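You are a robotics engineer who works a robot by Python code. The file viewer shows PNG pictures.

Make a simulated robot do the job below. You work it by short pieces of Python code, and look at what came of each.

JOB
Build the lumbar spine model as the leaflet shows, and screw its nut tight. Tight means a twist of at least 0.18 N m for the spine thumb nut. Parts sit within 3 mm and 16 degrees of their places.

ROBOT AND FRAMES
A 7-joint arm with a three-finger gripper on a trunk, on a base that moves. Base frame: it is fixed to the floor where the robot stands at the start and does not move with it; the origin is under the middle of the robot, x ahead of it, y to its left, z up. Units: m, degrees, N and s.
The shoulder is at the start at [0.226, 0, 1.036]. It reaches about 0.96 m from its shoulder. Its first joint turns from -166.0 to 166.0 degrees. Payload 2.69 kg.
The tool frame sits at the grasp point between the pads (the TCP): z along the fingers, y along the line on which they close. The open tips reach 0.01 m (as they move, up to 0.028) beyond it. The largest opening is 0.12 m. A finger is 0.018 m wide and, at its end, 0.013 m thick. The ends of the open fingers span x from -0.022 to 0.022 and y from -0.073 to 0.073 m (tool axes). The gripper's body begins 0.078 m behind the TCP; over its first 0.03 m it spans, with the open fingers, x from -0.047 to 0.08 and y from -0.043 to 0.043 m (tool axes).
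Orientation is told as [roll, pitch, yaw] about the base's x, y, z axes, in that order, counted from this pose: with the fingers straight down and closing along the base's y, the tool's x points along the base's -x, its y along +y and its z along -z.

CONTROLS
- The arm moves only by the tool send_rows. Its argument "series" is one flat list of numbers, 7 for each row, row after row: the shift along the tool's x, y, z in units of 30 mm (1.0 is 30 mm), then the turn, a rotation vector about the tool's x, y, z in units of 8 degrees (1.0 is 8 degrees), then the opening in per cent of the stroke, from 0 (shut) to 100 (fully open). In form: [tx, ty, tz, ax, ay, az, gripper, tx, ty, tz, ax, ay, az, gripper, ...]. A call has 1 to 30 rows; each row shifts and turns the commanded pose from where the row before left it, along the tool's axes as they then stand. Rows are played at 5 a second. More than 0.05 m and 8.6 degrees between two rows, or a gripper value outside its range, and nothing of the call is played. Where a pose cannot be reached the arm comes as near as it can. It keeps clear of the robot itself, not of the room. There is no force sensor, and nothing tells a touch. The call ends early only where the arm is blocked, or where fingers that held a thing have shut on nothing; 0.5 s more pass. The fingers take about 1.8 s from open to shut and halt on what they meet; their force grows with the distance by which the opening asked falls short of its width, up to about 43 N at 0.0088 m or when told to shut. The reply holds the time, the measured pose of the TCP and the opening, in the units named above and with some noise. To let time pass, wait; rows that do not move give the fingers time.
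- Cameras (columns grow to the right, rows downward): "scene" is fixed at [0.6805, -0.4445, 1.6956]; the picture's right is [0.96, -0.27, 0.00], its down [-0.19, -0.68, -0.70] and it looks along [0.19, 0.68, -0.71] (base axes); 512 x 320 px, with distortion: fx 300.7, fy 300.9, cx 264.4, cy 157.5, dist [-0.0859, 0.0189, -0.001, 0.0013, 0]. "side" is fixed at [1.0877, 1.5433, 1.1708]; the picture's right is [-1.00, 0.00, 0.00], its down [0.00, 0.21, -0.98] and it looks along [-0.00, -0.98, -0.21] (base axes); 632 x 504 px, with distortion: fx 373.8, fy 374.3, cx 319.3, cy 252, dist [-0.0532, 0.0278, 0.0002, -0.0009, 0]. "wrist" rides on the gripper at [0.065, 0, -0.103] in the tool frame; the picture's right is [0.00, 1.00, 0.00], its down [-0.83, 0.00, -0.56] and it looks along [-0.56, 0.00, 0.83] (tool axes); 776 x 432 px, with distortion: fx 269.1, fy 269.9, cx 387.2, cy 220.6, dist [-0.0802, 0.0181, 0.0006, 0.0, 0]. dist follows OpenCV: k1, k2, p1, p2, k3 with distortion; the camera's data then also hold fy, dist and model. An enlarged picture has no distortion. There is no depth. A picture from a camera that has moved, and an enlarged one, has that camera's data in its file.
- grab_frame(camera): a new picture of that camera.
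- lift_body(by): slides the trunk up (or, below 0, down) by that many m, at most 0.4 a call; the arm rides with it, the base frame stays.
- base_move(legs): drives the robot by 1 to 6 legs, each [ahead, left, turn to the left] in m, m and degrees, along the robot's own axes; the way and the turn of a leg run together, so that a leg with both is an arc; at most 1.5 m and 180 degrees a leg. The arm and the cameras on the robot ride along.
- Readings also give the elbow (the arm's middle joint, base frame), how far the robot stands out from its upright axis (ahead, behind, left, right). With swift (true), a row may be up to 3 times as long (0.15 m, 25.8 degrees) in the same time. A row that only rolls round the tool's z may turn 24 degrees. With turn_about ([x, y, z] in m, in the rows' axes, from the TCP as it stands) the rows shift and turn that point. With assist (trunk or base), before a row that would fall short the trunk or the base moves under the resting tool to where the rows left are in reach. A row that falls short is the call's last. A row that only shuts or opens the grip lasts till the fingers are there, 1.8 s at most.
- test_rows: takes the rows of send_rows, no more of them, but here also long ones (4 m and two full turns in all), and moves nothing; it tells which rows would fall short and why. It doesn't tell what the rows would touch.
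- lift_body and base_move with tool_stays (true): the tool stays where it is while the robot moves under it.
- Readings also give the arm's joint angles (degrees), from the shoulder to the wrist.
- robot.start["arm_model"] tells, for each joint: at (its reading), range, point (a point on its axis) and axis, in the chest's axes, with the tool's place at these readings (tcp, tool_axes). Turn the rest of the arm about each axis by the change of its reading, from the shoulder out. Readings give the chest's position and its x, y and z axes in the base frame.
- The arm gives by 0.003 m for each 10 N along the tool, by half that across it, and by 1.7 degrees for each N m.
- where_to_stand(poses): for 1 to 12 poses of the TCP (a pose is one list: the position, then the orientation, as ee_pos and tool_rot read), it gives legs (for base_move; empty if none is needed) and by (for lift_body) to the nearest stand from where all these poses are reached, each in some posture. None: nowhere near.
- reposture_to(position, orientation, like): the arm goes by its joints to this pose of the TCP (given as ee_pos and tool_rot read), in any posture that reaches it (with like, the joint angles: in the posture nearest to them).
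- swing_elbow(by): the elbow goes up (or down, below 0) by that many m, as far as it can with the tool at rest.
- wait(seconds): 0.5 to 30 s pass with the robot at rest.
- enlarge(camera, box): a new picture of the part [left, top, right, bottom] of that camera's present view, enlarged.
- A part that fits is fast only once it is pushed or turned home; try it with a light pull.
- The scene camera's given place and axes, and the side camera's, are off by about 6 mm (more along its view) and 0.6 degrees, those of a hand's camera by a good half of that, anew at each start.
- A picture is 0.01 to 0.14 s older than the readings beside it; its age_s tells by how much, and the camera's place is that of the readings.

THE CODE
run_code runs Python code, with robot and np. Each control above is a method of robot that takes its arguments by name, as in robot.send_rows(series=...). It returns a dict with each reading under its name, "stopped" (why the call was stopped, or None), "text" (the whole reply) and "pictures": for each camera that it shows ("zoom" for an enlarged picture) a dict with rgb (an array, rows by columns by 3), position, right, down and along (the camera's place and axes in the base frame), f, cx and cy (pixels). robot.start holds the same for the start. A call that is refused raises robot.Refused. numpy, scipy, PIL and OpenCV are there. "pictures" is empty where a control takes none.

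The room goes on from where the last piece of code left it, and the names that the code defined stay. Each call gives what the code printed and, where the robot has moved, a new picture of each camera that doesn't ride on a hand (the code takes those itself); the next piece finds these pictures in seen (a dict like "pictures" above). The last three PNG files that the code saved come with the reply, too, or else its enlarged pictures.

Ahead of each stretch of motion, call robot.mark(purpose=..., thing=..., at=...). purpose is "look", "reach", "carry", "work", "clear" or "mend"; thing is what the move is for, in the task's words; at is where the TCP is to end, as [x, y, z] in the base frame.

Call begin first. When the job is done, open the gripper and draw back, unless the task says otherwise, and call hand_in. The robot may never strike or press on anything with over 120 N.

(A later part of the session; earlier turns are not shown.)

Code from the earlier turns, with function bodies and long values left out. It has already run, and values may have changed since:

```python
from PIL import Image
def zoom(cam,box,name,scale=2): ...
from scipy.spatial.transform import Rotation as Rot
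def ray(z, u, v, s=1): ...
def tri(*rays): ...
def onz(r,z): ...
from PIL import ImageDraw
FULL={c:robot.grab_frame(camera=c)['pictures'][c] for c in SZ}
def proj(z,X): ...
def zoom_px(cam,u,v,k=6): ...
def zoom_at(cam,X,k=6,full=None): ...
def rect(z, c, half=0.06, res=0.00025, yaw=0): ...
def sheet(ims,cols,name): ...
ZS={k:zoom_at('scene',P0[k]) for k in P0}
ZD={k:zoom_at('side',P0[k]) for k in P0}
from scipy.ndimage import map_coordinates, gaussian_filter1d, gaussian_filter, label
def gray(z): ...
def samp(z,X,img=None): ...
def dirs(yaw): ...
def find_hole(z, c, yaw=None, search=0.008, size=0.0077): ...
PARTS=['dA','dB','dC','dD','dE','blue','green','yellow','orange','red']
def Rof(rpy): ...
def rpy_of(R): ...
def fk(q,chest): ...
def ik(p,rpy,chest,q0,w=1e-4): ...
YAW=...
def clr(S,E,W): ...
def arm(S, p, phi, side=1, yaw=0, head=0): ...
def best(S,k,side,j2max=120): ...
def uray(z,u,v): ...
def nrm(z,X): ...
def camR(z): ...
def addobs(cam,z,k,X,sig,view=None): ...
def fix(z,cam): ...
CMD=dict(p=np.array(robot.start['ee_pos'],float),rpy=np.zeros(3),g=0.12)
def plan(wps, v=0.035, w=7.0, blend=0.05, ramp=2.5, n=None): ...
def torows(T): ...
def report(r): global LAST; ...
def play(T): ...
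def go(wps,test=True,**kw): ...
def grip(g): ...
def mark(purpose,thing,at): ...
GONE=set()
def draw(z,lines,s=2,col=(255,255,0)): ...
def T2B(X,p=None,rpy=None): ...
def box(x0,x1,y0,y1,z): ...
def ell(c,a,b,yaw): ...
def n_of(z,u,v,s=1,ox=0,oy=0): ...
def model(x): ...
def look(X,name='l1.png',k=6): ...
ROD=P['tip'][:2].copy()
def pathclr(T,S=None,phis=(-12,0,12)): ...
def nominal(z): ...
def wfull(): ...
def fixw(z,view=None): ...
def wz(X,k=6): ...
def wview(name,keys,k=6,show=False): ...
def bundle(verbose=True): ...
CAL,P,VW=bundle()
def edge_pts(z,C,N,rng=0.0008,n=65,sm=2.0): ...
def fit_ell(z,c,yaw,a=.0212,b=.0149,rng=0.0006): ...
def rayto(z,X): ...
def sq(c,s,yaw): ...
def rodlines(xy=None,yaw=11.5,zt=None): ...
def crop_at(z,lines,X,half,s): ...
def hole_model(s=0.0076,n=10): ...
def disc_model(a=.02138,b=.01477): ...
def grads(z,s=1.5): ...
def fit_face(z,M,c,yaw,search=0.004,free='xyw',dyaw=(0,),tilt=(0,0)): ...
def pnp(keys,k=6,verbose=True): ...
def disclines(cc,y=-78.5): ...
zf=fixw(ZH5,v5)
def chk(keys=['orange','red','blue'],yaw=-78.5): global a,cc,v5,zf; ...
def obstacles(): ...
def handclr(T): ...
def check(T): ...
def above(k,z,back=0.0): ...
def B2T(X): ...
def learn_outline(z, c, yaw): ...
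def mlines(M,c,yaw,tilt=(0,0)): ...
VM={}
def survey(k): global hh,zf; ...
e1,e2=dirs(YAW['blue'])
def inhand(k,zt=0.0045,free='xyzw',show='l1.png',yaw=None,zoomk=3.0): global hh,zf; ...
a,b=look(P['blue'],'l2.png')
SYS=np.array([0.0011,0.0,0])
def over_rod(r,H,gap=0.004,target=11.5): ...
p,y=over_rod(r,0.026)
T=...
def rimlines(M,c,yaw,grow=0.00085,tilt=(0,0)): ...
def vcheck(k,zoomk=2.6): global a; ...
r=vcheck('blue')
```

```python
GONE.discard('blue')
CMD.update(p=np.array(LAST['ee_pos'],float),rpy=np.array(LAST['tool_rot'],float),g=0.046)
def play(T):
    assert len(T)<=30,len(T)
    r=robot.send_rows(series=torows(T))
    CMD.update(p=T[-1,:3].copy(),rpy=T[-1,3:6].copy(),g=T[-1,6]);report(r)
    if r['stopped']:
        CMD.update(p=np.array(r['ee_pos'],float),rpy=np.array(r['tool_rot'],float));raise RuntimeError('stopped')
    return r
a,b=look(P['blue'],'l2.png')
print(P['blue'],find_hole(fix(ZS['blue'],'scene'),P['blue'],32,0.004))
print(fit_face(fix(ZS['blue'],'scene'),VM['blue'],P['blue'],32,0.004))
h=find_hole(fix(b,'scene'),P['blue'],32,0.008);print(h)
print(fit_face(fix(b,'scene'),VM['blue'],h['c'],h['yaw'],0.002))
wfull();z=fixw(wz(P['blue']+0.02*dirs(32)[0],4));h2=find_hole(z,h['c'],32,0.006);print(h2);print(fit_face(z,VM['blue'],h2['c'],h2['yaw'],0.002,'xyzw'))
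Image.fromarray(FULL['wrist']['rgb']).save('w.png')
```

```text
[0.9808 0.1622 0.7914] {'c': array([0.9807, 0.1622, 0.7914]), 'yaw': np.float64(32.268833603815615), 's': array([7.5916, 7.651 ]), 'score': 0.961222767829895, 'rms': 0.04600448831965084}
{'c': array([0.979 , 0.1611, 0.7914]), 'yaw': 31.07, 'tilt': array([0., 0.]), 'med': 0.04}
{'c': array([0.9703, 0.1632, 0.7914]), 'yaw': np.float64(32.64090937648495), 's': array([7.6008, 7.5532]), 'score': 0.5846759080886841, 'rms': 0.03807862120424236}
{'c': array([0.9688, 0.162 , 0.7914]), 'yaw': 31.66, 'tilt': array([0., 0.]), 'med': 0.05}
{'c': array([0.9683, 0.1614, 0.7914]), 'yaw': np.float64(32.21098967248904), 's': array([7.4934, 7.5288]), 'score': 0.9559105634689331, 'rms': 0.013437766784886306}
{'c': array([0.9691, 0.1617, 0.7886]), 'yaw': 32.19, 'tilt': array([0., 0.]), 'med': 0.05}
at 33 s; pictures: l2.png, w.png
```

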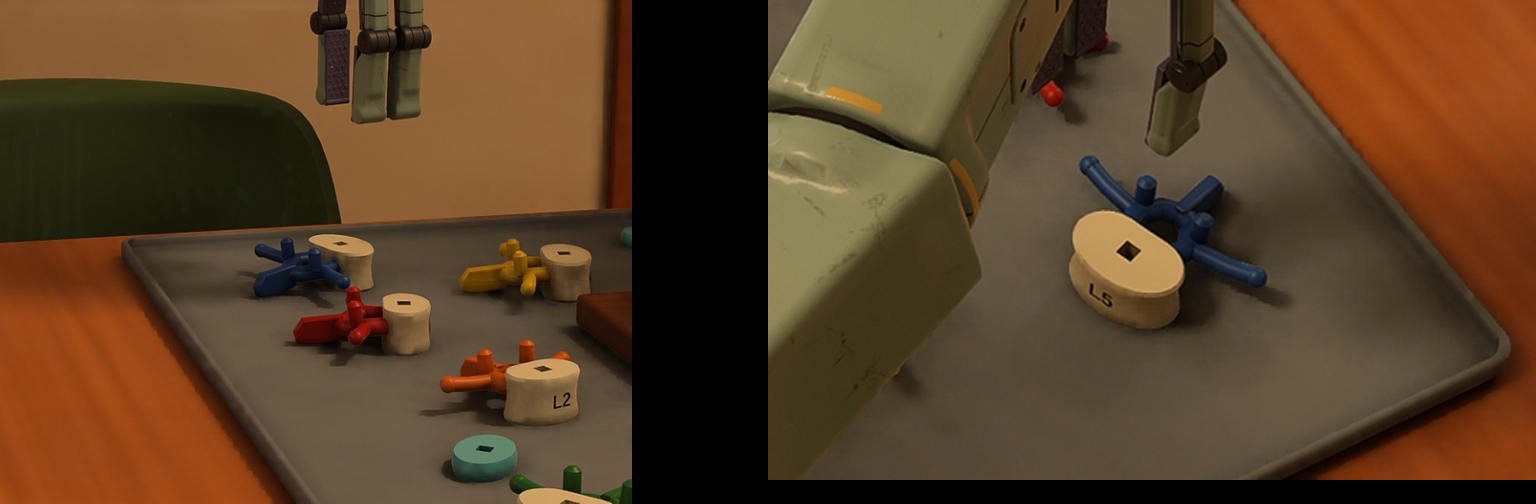

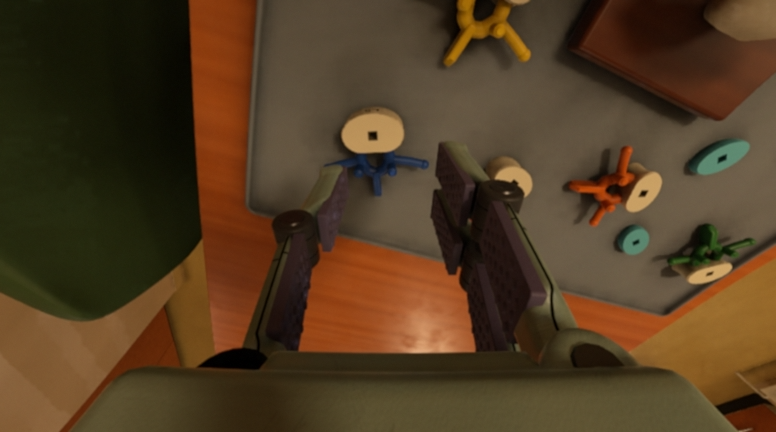

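```python
Pblue0=P['blue'].copy()
P['blue']=np.array([0.9703,0.1632,0.7914]);YAW['blue']=32.5
rw=fit_face(z,VM['blue'],h2['c'],h2['yaw'],0.002,'xyzw')
def gridrect(z,c,yaw,dz,half=0.055,res=0.0002):
    im=Image.fromarray(rect(z,c-[0,0,dz],half,res,yaw));d=ImageDraw.Draw(im);m=(im.width-1)/2
    for x in(0,0.022): d.line([m+x/res,0,m+x/res,im.height],fill=(255,255,255))
    for y in(-.039,-.026,.026,.039): d.line([0,m+y/res,im.width,m+y/res],fill=(255,255,255))
    return np.array(im)
ims=[gridrect(z,rw['c'],rw['yaw'],dz) for dz in(.007,.010,.013)]+[gridrect(fix(b,'scene'),P['blue'],32.5,dz) for dz in(.007,.010,.013)]
sheet(ims,3,'l1.png')
e1,e2=dirs(YAW['red']);c=P['red']
L=[[c+e1*x+e2*y-[0,0,dz] for x in(-.02,.07)] for y,dz in((0.021,0),(0.021,.005),(0.021,.01),(0.021,.026))]+[[c+e1*.022+e2*.021-[0,0,dz] for dz in(-.01,.026)]]
crop_at(fix(ZD['red'],'side'),L,c+e1*.02-[0,0,.01],(85,45),8).save('l2.png')
```

```text
at 33 s; pictures: l1.png, l2.png
```

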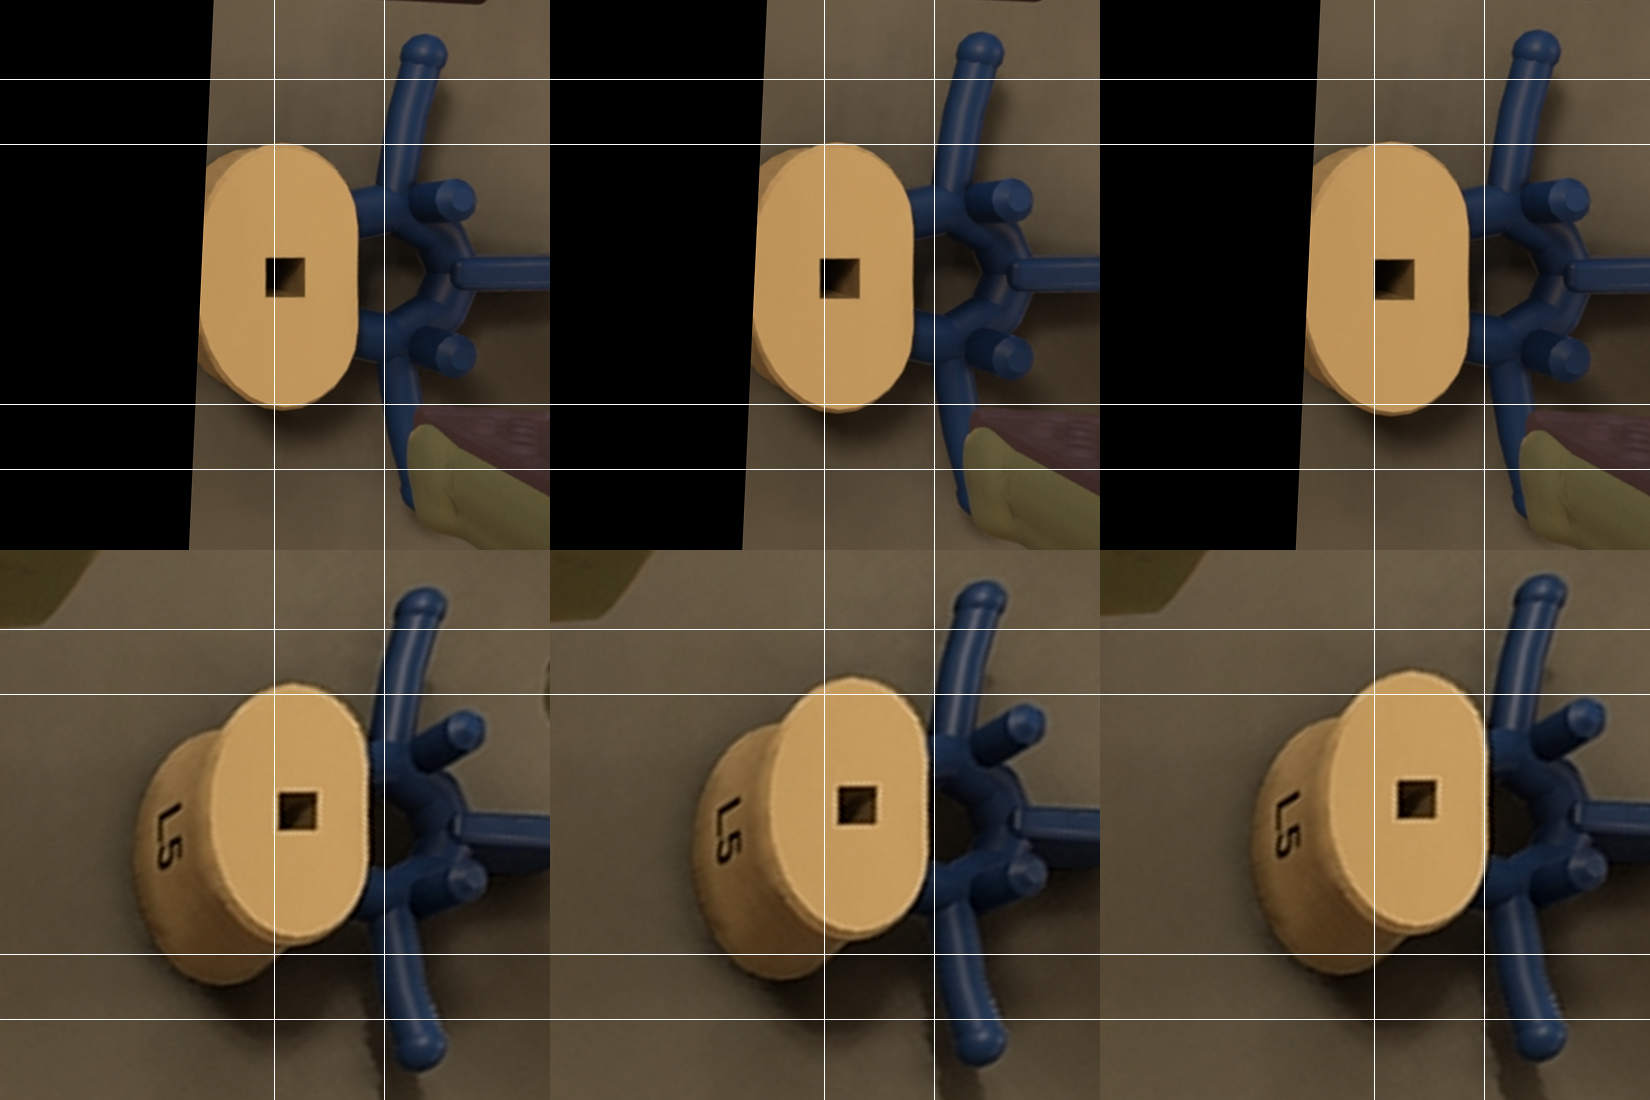

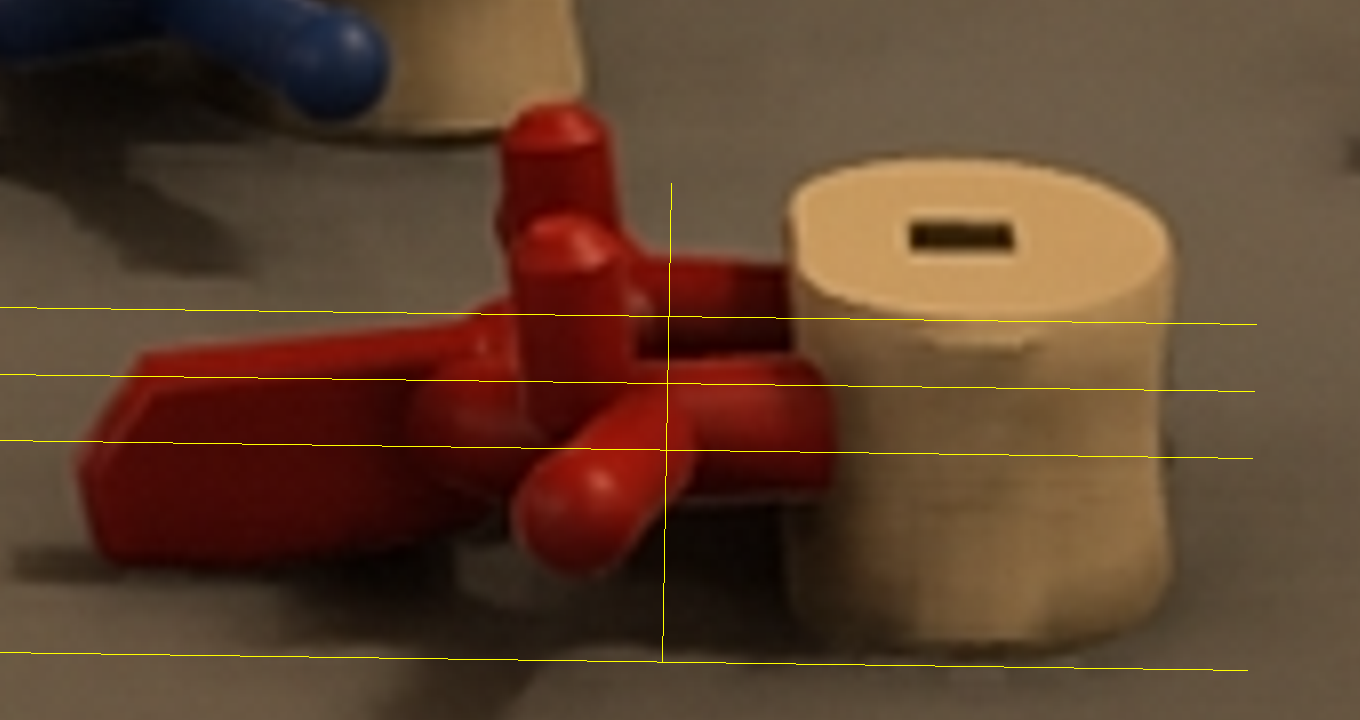

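```python
mark('mend','blue vertebra L5',above('blue',0.796))
p=np.r_[P['blue'][:2],0.828]-0.0005*dirs(32.5)[0]
go([(p+[0,0,0.035],[0,0,32.7],0.068),(p,None,None)],v=0.025,blend=0.02)
r,r2=inhand('blue',CMD['p'][2]-0.7914)
```

```text
t 35.5 stop None pos [0.9692, 0.1612, 0.8286] err mm [-0.7 -1.7  0.6] rot [0.0, 0.0, 32.6] cmd [ 0.   0.  32.7] open 0.0684 
  q [58.5, 91.8, -87.4, 106.2, -87.5, 92.0, -165.2] elbow [0.7028, -0.0749, 1.0518] chest [0.3848, 0.2118, 1.0379]
{'c': array([0.967 , 0.1616, 0.7935]), 'yaw': 32.21, 'tilt': array([0., 0.]), 'med': 0.26} in tool mm [ 3.15  0.47 34.46] dyaw -0.49
{'c': array([0.9674, 0.1619, 0.7922]), 'yaw': 31.41, 'tilt': array([-1.65, -2.35]), 'med': 0.2} in tool mm [ 2.68  0.5  35.84]
at 36 s; pictures: scene, side, l1.png
```

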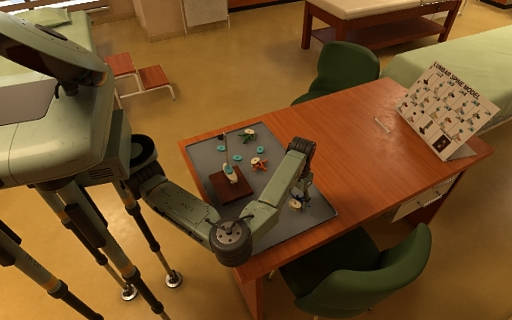

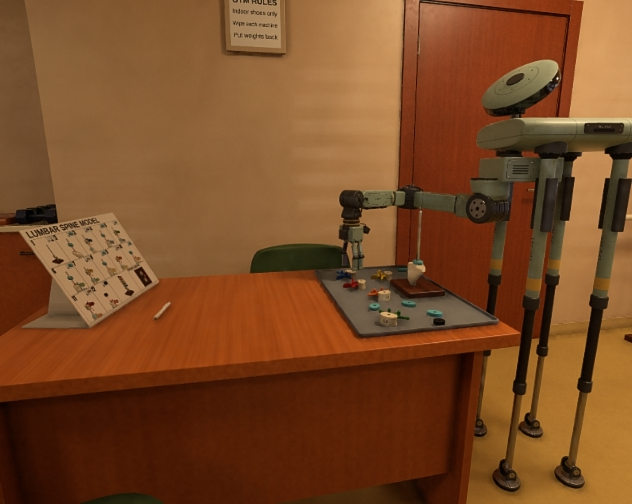

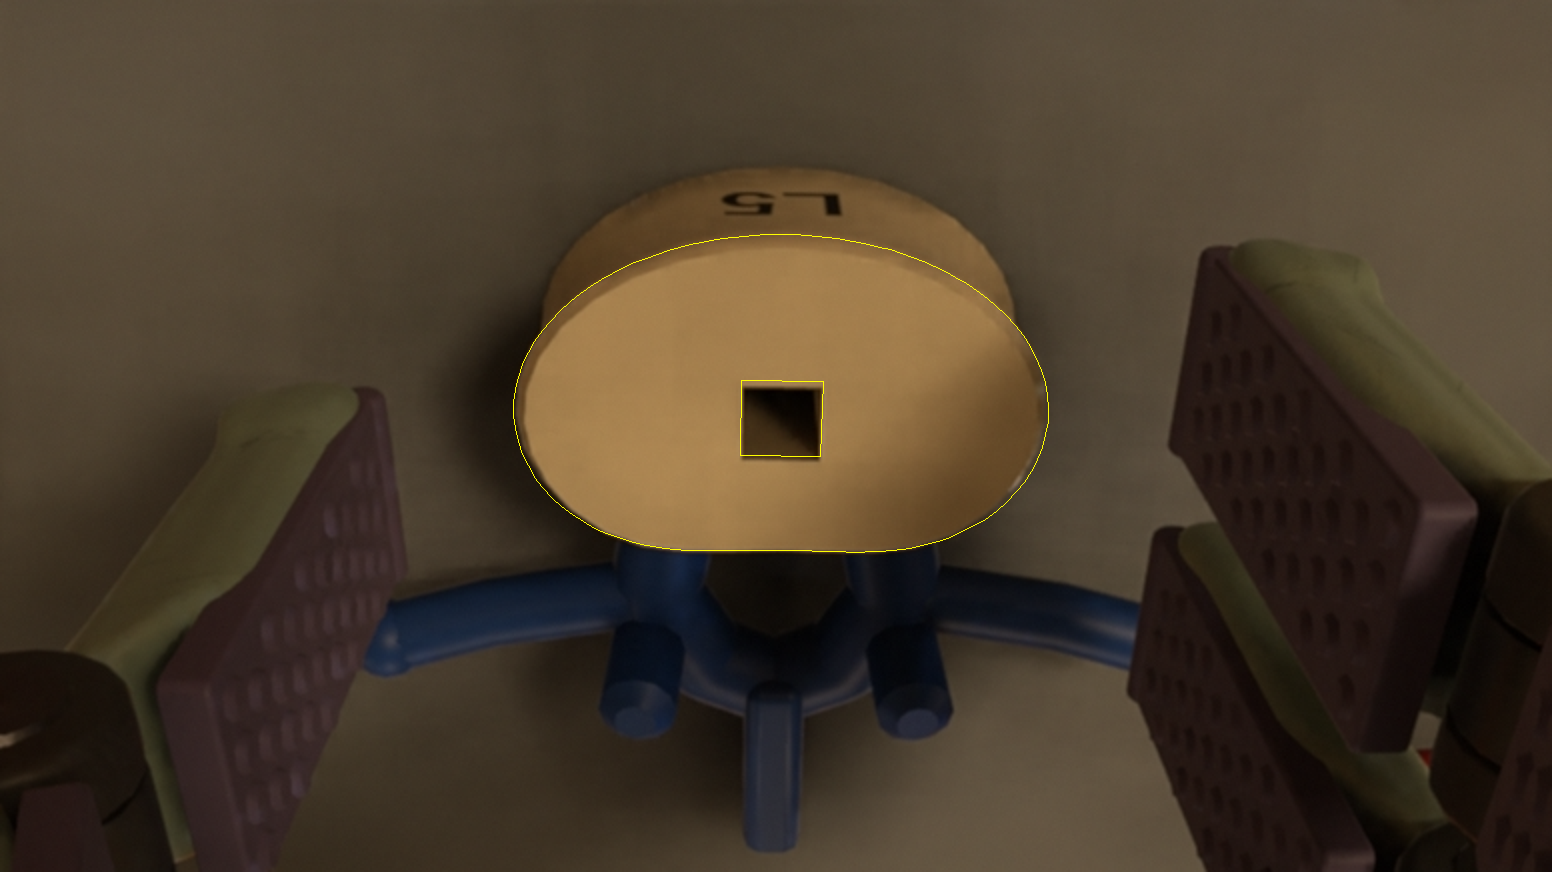

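```python
def inhand(k,zt=0.005,show='l1.png',zoomk=3.0,quiet=False):
    global zf,hh
    wfull();zf=fixw(wz(T2B([-0.002,0,zt+0.003]),zoomk));y=CMD['rpy'][2]
    if k in PARTS[5:]:
        h=find_hole(zf,T2B([-0.001,0,zt]),y,0.007);c=h['c'];y=h['yaw']
    else:
        h=fit_face(zf,VM[k],T2B([0,-0.0005,zt]),y,0.004,'xyw',dyaw=(-3,-1.5,0,1.5,3));c=h['c'];y=h['yaw']
    cand=[]
    for dz in(-.002,-.001,0,.001,.002):
        cand.append(fit_face(zf,VM[k],onz(rayto(zf,c),c[2]+dz),y,0,'xyzw'))
    r=min(cand,key=lambda r:r['med']+np.linalg.norm(proj(zf,r['c'])-proj(zf,c))*0.1)
    r2=fit_face(zf,VM[k],r['c'],r['yaw'],0,'xyzwrp')
    print('in tool mm',(B2T(r['c'])*1000).round(2),'dyaw',round(r['yaw']-CMD['rpy'][2],2),'med',r['med'],'| free tilt',r2['tilt'],(B2T(r2['c'])*1000).round(2),r2['med'],'hole',h.get('s'))
    hh=r
    if show: draw(zf,mlines(VM[k],r['c'],r['yaw']),2).crop((200,0,1400,800)).save(show)
    return r,r2
r,r2=inhand('blue',CMD['p'][2]-0.7914)
```

```text
in tool mm [ 0.4   0.56 39.45] dyaw -0.44 med 0.08 | free tilt [ 0.16 -0.12] [ 0.38  0.55 39.51] 0.08 hole [7.4563 7.4755]
at 36 s; pictures: l1.png
```

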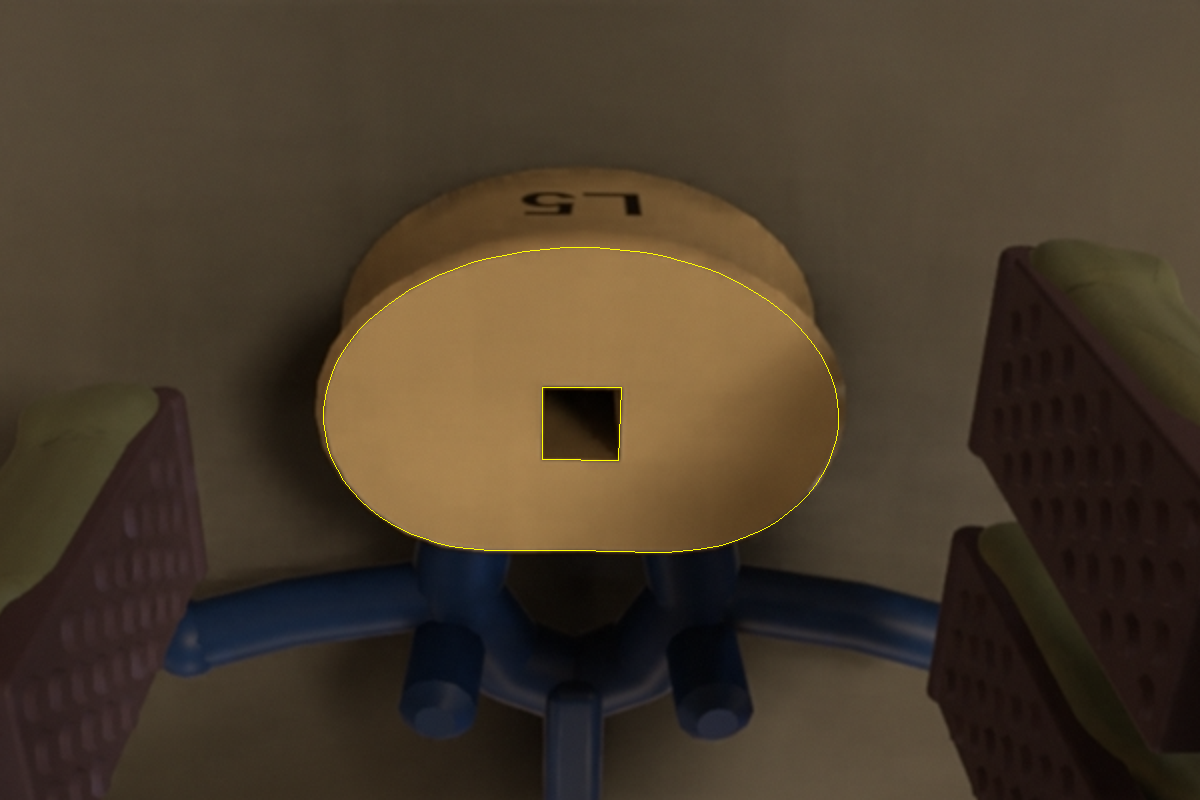

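```python
CMD['p']=CMD['p']+[0,0,0.002]
p=T2B([0.0007,0.0004,0.0348])
go([(p,32.3,0.064)],v=0.014)
inhand('blue',0.005,show=None)
T=np.tile(np.r_[CMD['p'],CMD['rpy'],0.040],(2,1));play(T)
r,r2=inhand('blue',0.005)
a,b=look(P['blue'],'l2.png')
```

```text
t 36.8 stop None pos [0.9699, 0.1641, 0.7929] err mm [ 0.8  1.2 -2.3] rot [0.2, 0.1, 32.1] cmd [ 0.   0.  32.3] open 0.065 
  q [58.4, 89.4, -90.9, 106.4, -90.7, 89.4, -164.5] elbow [0.6993, -0.0753, 1.0325] chest [0.3848, 0.2118, 1.0379]
in tool mm [ 0.83 -0.83  3.4 ] dyaw 0.15 med 0.1 | free tilt [-0.1  0. ] [ 0.83 -0.83  3.4 ] 0.1 hole [7.735  7.7307]
t 38.0 stop None pos [0.97, 0.164, 0.7931] err mm [ 0.9  1.1 -2.1] rot [0.2, 0.1, 32.1] cmd [ 0.   0.  32.3] open 0.0507 
  q [58.5, 89.4, -90.9, 106.4, -90.7, 89.4, -164.5] elbow [0.6993, -0.0753, 1.0325] chest [0.3848, 0.2118, 1.0379]
in tool mm [0.52 0.68 3.62] dyaw -0.33 med 0.14 | free tilt [0.06 0.06] [0.54 0.68 3.6 ] 0.13 hole [7.7223 7.7861]
at 38 s; pictures: scene, side, l1.png, l2.png
```

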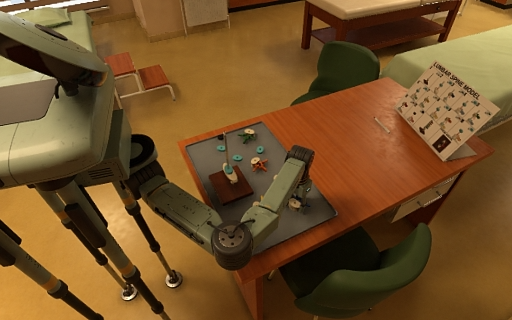

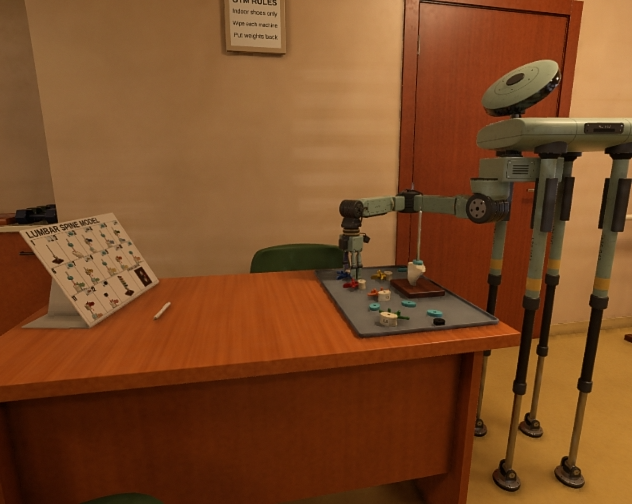

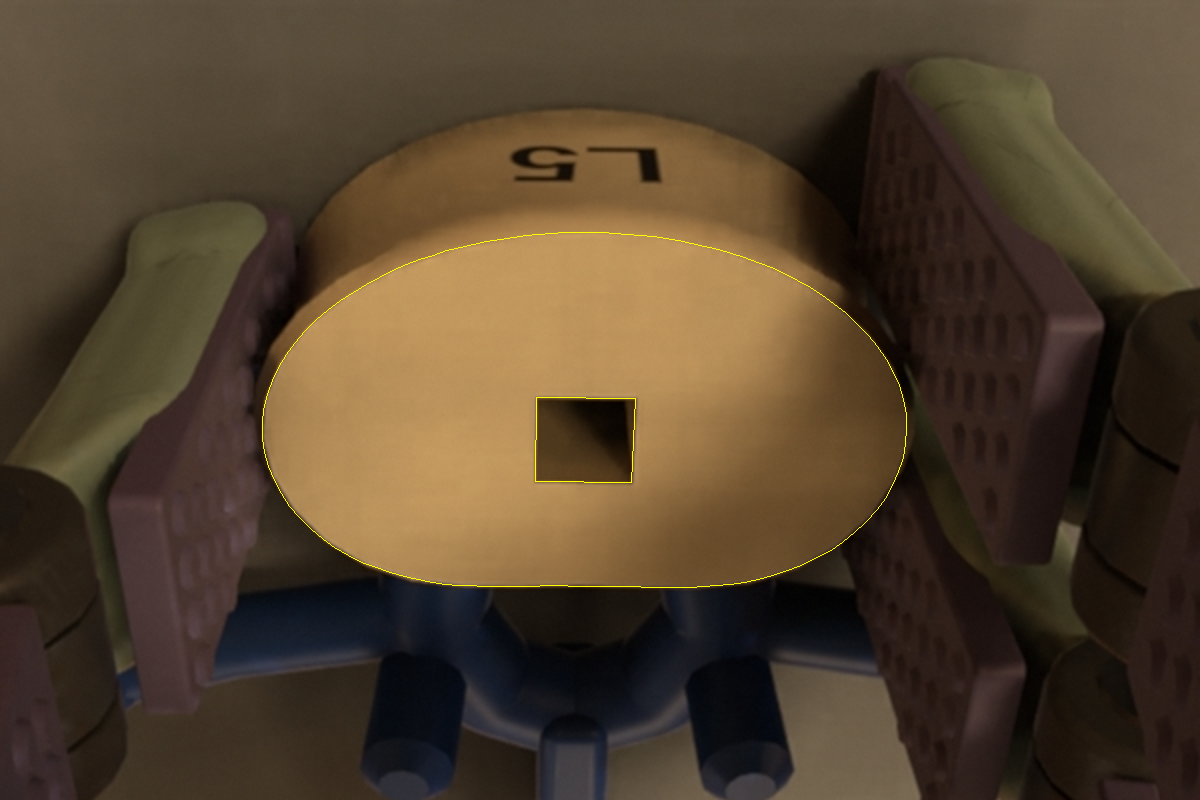

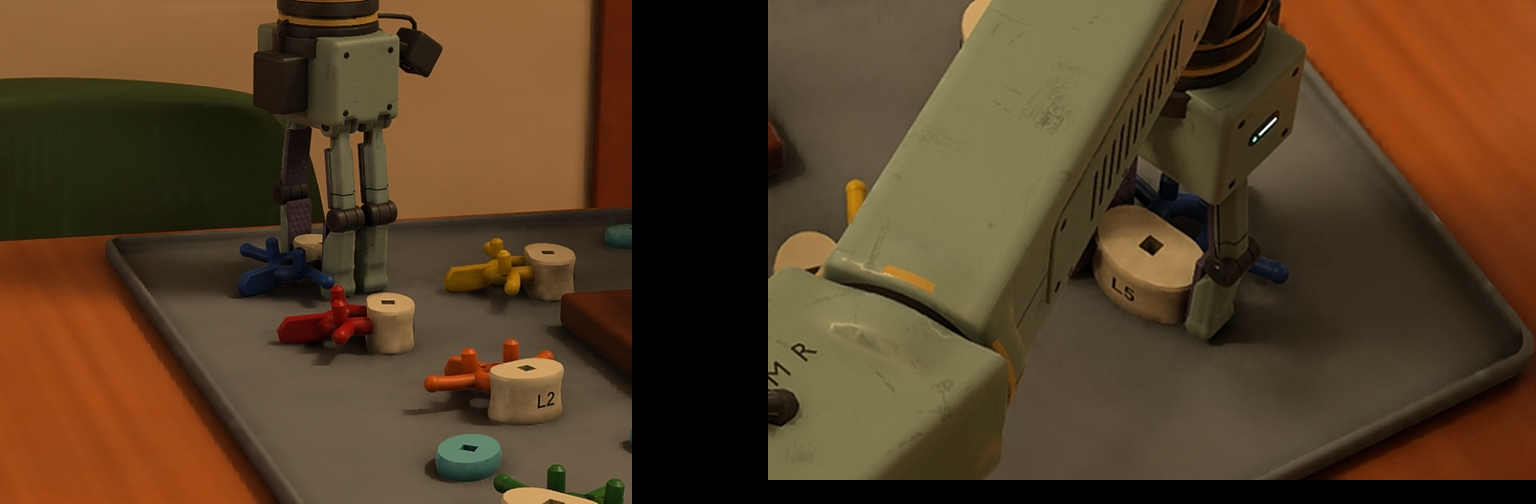

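```python
mark('carry','blue vertebra L5',[*ROD,0.984])
go([(CMD['p']+[0,0,0.015],None,None)],v=0.006,ramp=2)
r,r2=inhand('blue',0.004)
a,b=look(P['blue'],'l2.png')
```

```text
t 39.3 stop None pos [0.9694, 0.1627, 0.8097] err mm [ 0.3 -0.2 -0.5] rot [0.2, 0.1, 32.1] cmd [ 0.   0.  32.3] open 0.0507 
  q [58.5, 90.6, -89.4, 106.3, -89.1, 90.5, -164.7] elbow [0.7023, -0.0789, 1.0412] chest [0.3848, 0.2118, 1.0379]
in tool mm [0.5  0.69 3.72] dyaw -0.37 med 0.15 | free tilt [0.09 0.2 ] [0.54 0.69 3.63] 0.16 hole [7.6628 7.7218]
at 39 s; pictures: scene, side, l1.png, l2.png
```

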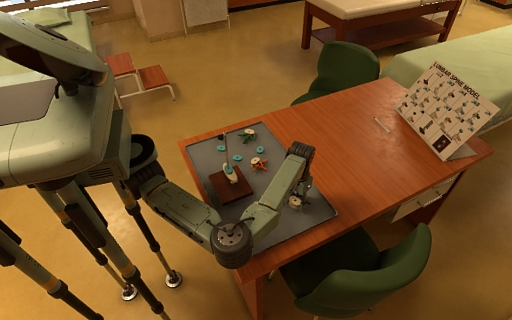

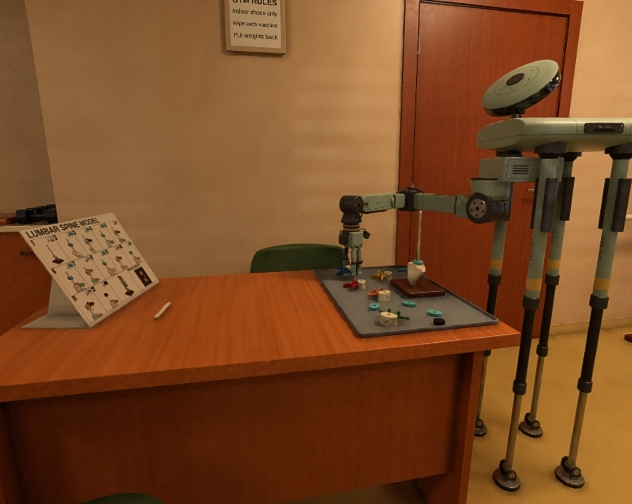

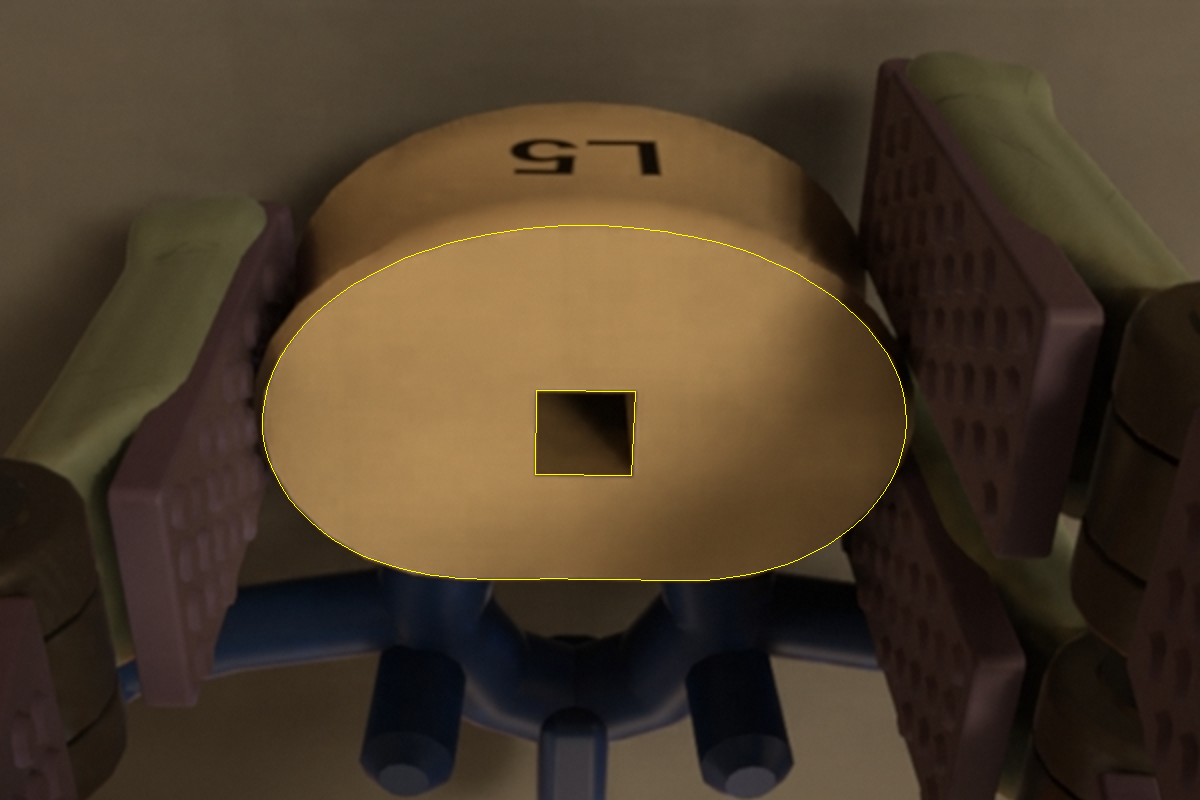

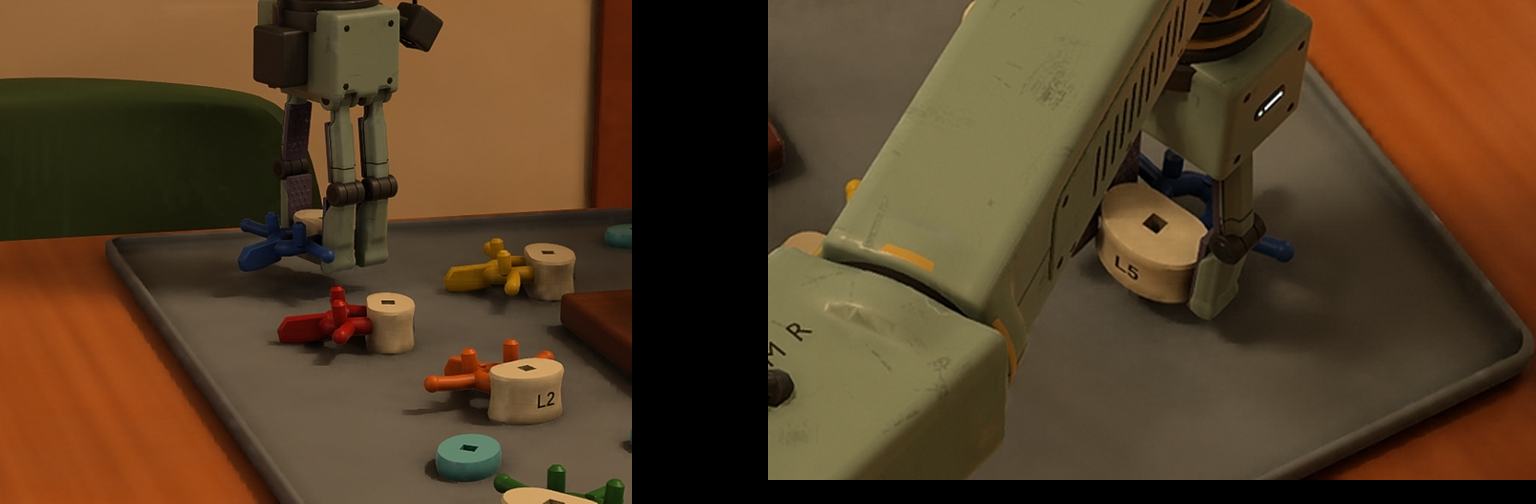

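```python
GONE.add('blue')
SYS=np.array([-0.0007,-0.0003,0.0005])
p,y=over_rod(r,0.026);print(p,y)
T=plan([(CMD['p']+[0,0,0.07],None,None),([0.85,0.26,1.10],y,None),(p+[0,0,0.02],None,None),(p,None,None)],v=0.03,blend=[0.06,0.06,0.016],ramp=4)
check(T)
play(T)
def vcheck(k,zoomk=2.6,zt=0.004):
    global a,zrod
    r,r2=inhand(k,zt,show=None)
    zrod=z=fixw(wz(T2B([0,0,0.04]),zoomk))
    sheet([np.array(crop_at(z,L_,T2B([0,0,0.04]),(100,215),3)) for L_ in([],mlines(VM[k],r['c'],r['yaw'])+rodlines(r['c'][:2]))],2,'l2.png')
    a=zoom_at('side',P['tip']);ci=np.r_[P['tip'][:2],r['c'][2]]
    crop_at(fix(a,'side'),rimlines(VM[k],ci,11.5)+rodlines(),ci-[0,0,.022],(75,60),7).save('l1.png')
    return r
r=vcheck('blue')
```

```text
[0.7583 0.325  1.0872] 11.869999999999997
19 every row is in reach 
arm [216, 216, 217, 215, 211, 205, 201, 200, 202, 206, 213, 216, 213, 209, 204, 199, 194, 186, 182] 
hand [120, 121, 125, 130, 135, 139, 132, 133, 125, 116, 101, 82, 60, 37, 24, 25, 28, 22, 20]
t 43.4 stop None pos [0.7603, 0.3251, 1.0875] err mm [2.  0.1 0.3] rot [0.2, 0.3, 12.0] cmd [ 0.   0.  11.9] open 0.0507 
  q [52.2, 117.6, -53.2, 121.8, -46.1, 101.9, -108.5] elbow [0.6965, -0.0182, 1.2215] chest [0.3848, 0.2119, 1.038]
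in tool mm [0.45 0.69 3.71] dyaw -0.52 med 0.19 | free tilt [0.25 0.23] [0.5  0.68 3.61] 0.17 hole [7.6797 7.7404]
at 43 s; pictures: scene, side, l2.png, l1.png
```

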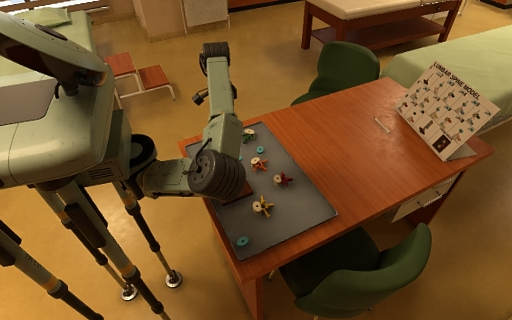

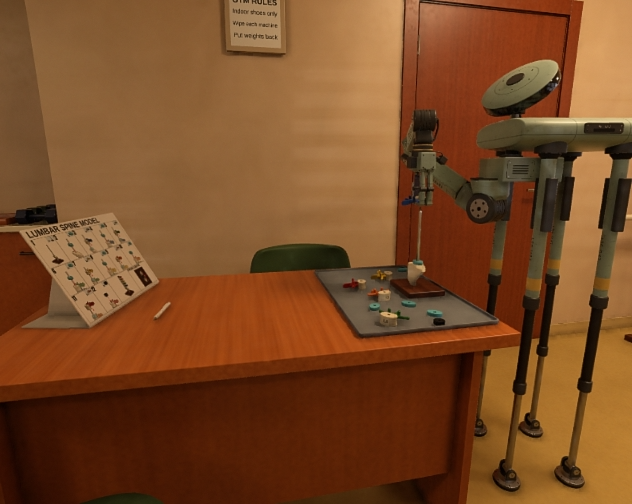

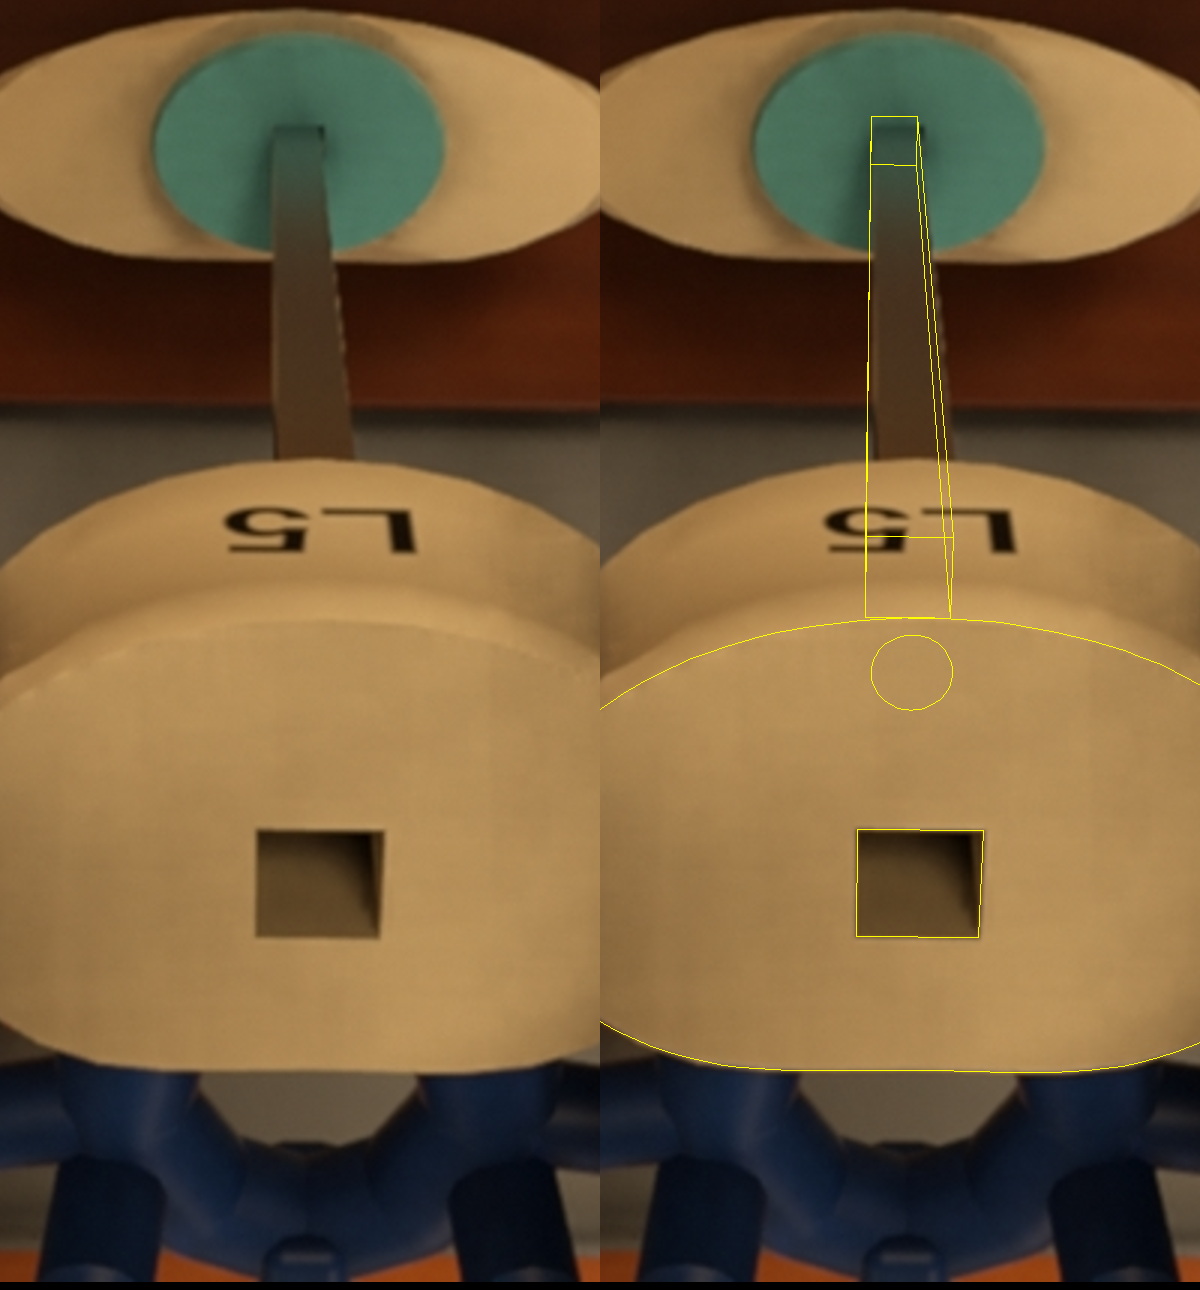

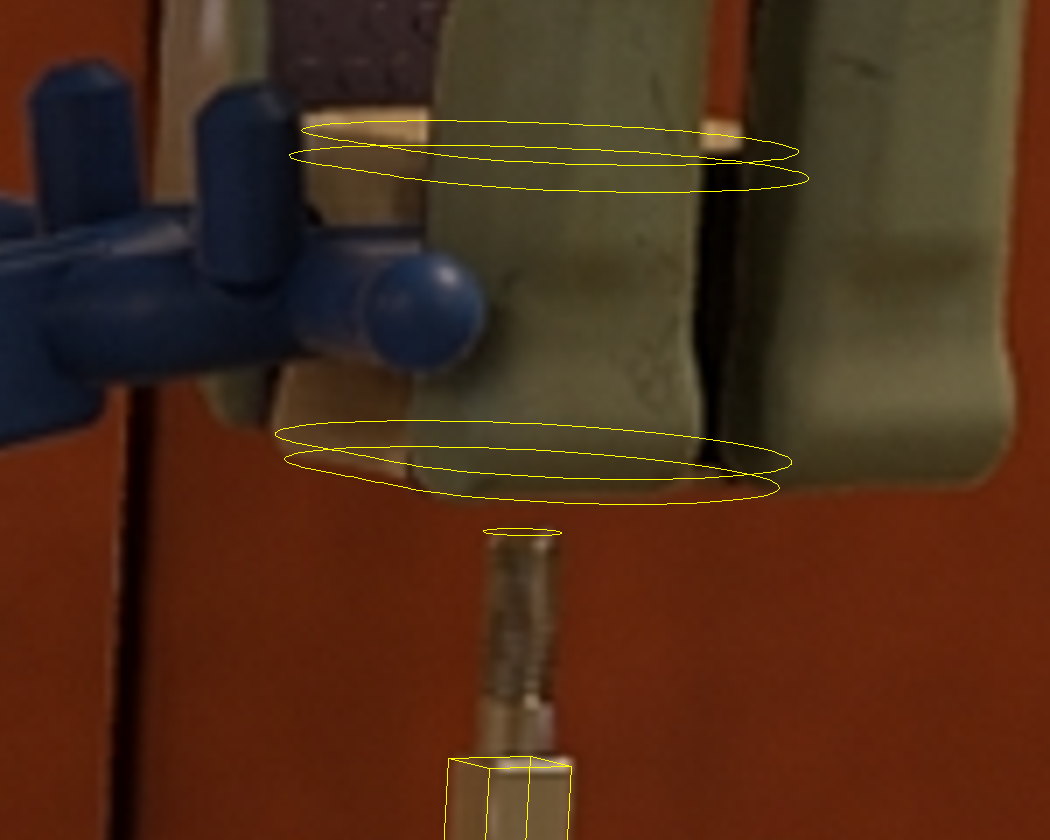

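```python
E1,E2=dirs(11.5)
p=CMD['p']+0.0007*E2
go([(p-[0,0,0.003],None,None),(p-[0,0,0.012],None,None)],v=0.004,blend=0.001,ramp=1)
def rod_lateral(z,c,zlo,zhi):
    # offset of the rod from the vertical through c, along the tool's y, by its two edges in the wrist picture
    e1,e2=dirs(CMD['rpy'][2]);zs=np.linspace(zlo,zhi,40);ds=np.arange(-0.007,0.007,0.00004)
    X=np.r_[c[:2],0]-0.0035*e1+zs[:,None,None]*np.array([0,0,1.])+ds[None,:,None]*e2
    G=np.sqrt(sum(gaussian_filter1d(samp(z,X,np.log(gaussian_filter(z['rgb'][...,ch].astype(float),(1.5,0.3))+15)),5,axis=1,order=1)**2 for ch in range(3)))
    G=np.sqrt(G/ G.max());best=None
    for sl in np.linspace(-0.008,0.008,9):
        for w in(.00345,.0035,.00355):
            os=np.arange(-0.003,0.003,0.00002);m=os[:,None]+sl*(zs-zhi)[None]
            sc=sum(map_coordinates(G,[np.tile(np.arange(len(zs)),(len(os),1)),(m+s*w-ds[0])/0.00004],order=1).mean(1) for s in(-1,1))
            if best is None or sc.max()>best[0]: best=(sc.max(),os[sc.argmax()],sl,w)
    print('rod lateral mm',round(best[1]*1000,2),'slope',best[2].round(4),'w',best[3],'score',round(best[0],2));return best[1]
r=vcheck('blue');rod_lateral(zrod,r['c'],0.9,1.0)
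```

```text
t 44.6 stop None pos [0.7581, 0.3272, 1.0737] err mm [-0.1  1.5 -1.5] rot [0.2, 0.3, 12.0] cmd [ 0.   0.  11.9] open 0.0507 
  q [52.0, 117.0, -54.2, 123.5, -47.1, 100.6, -107.8] elbow [0.6969, -0.0176, 1.2224] chest [0.3849, 0.2117, 1.038]
in tool mm [0.47 0.69 3.69] dyaw -0.47 med 0.17 | free tilt [0.07 0.2 ] [0.5  0.69 3.61] 0.17 hole [7.6782 7.7387]
rod lateral mm -1.18 slope 0.004 w 0.00355 score 1.25
at 45 s; pictures: scene, side, l2.png, l1.png
```

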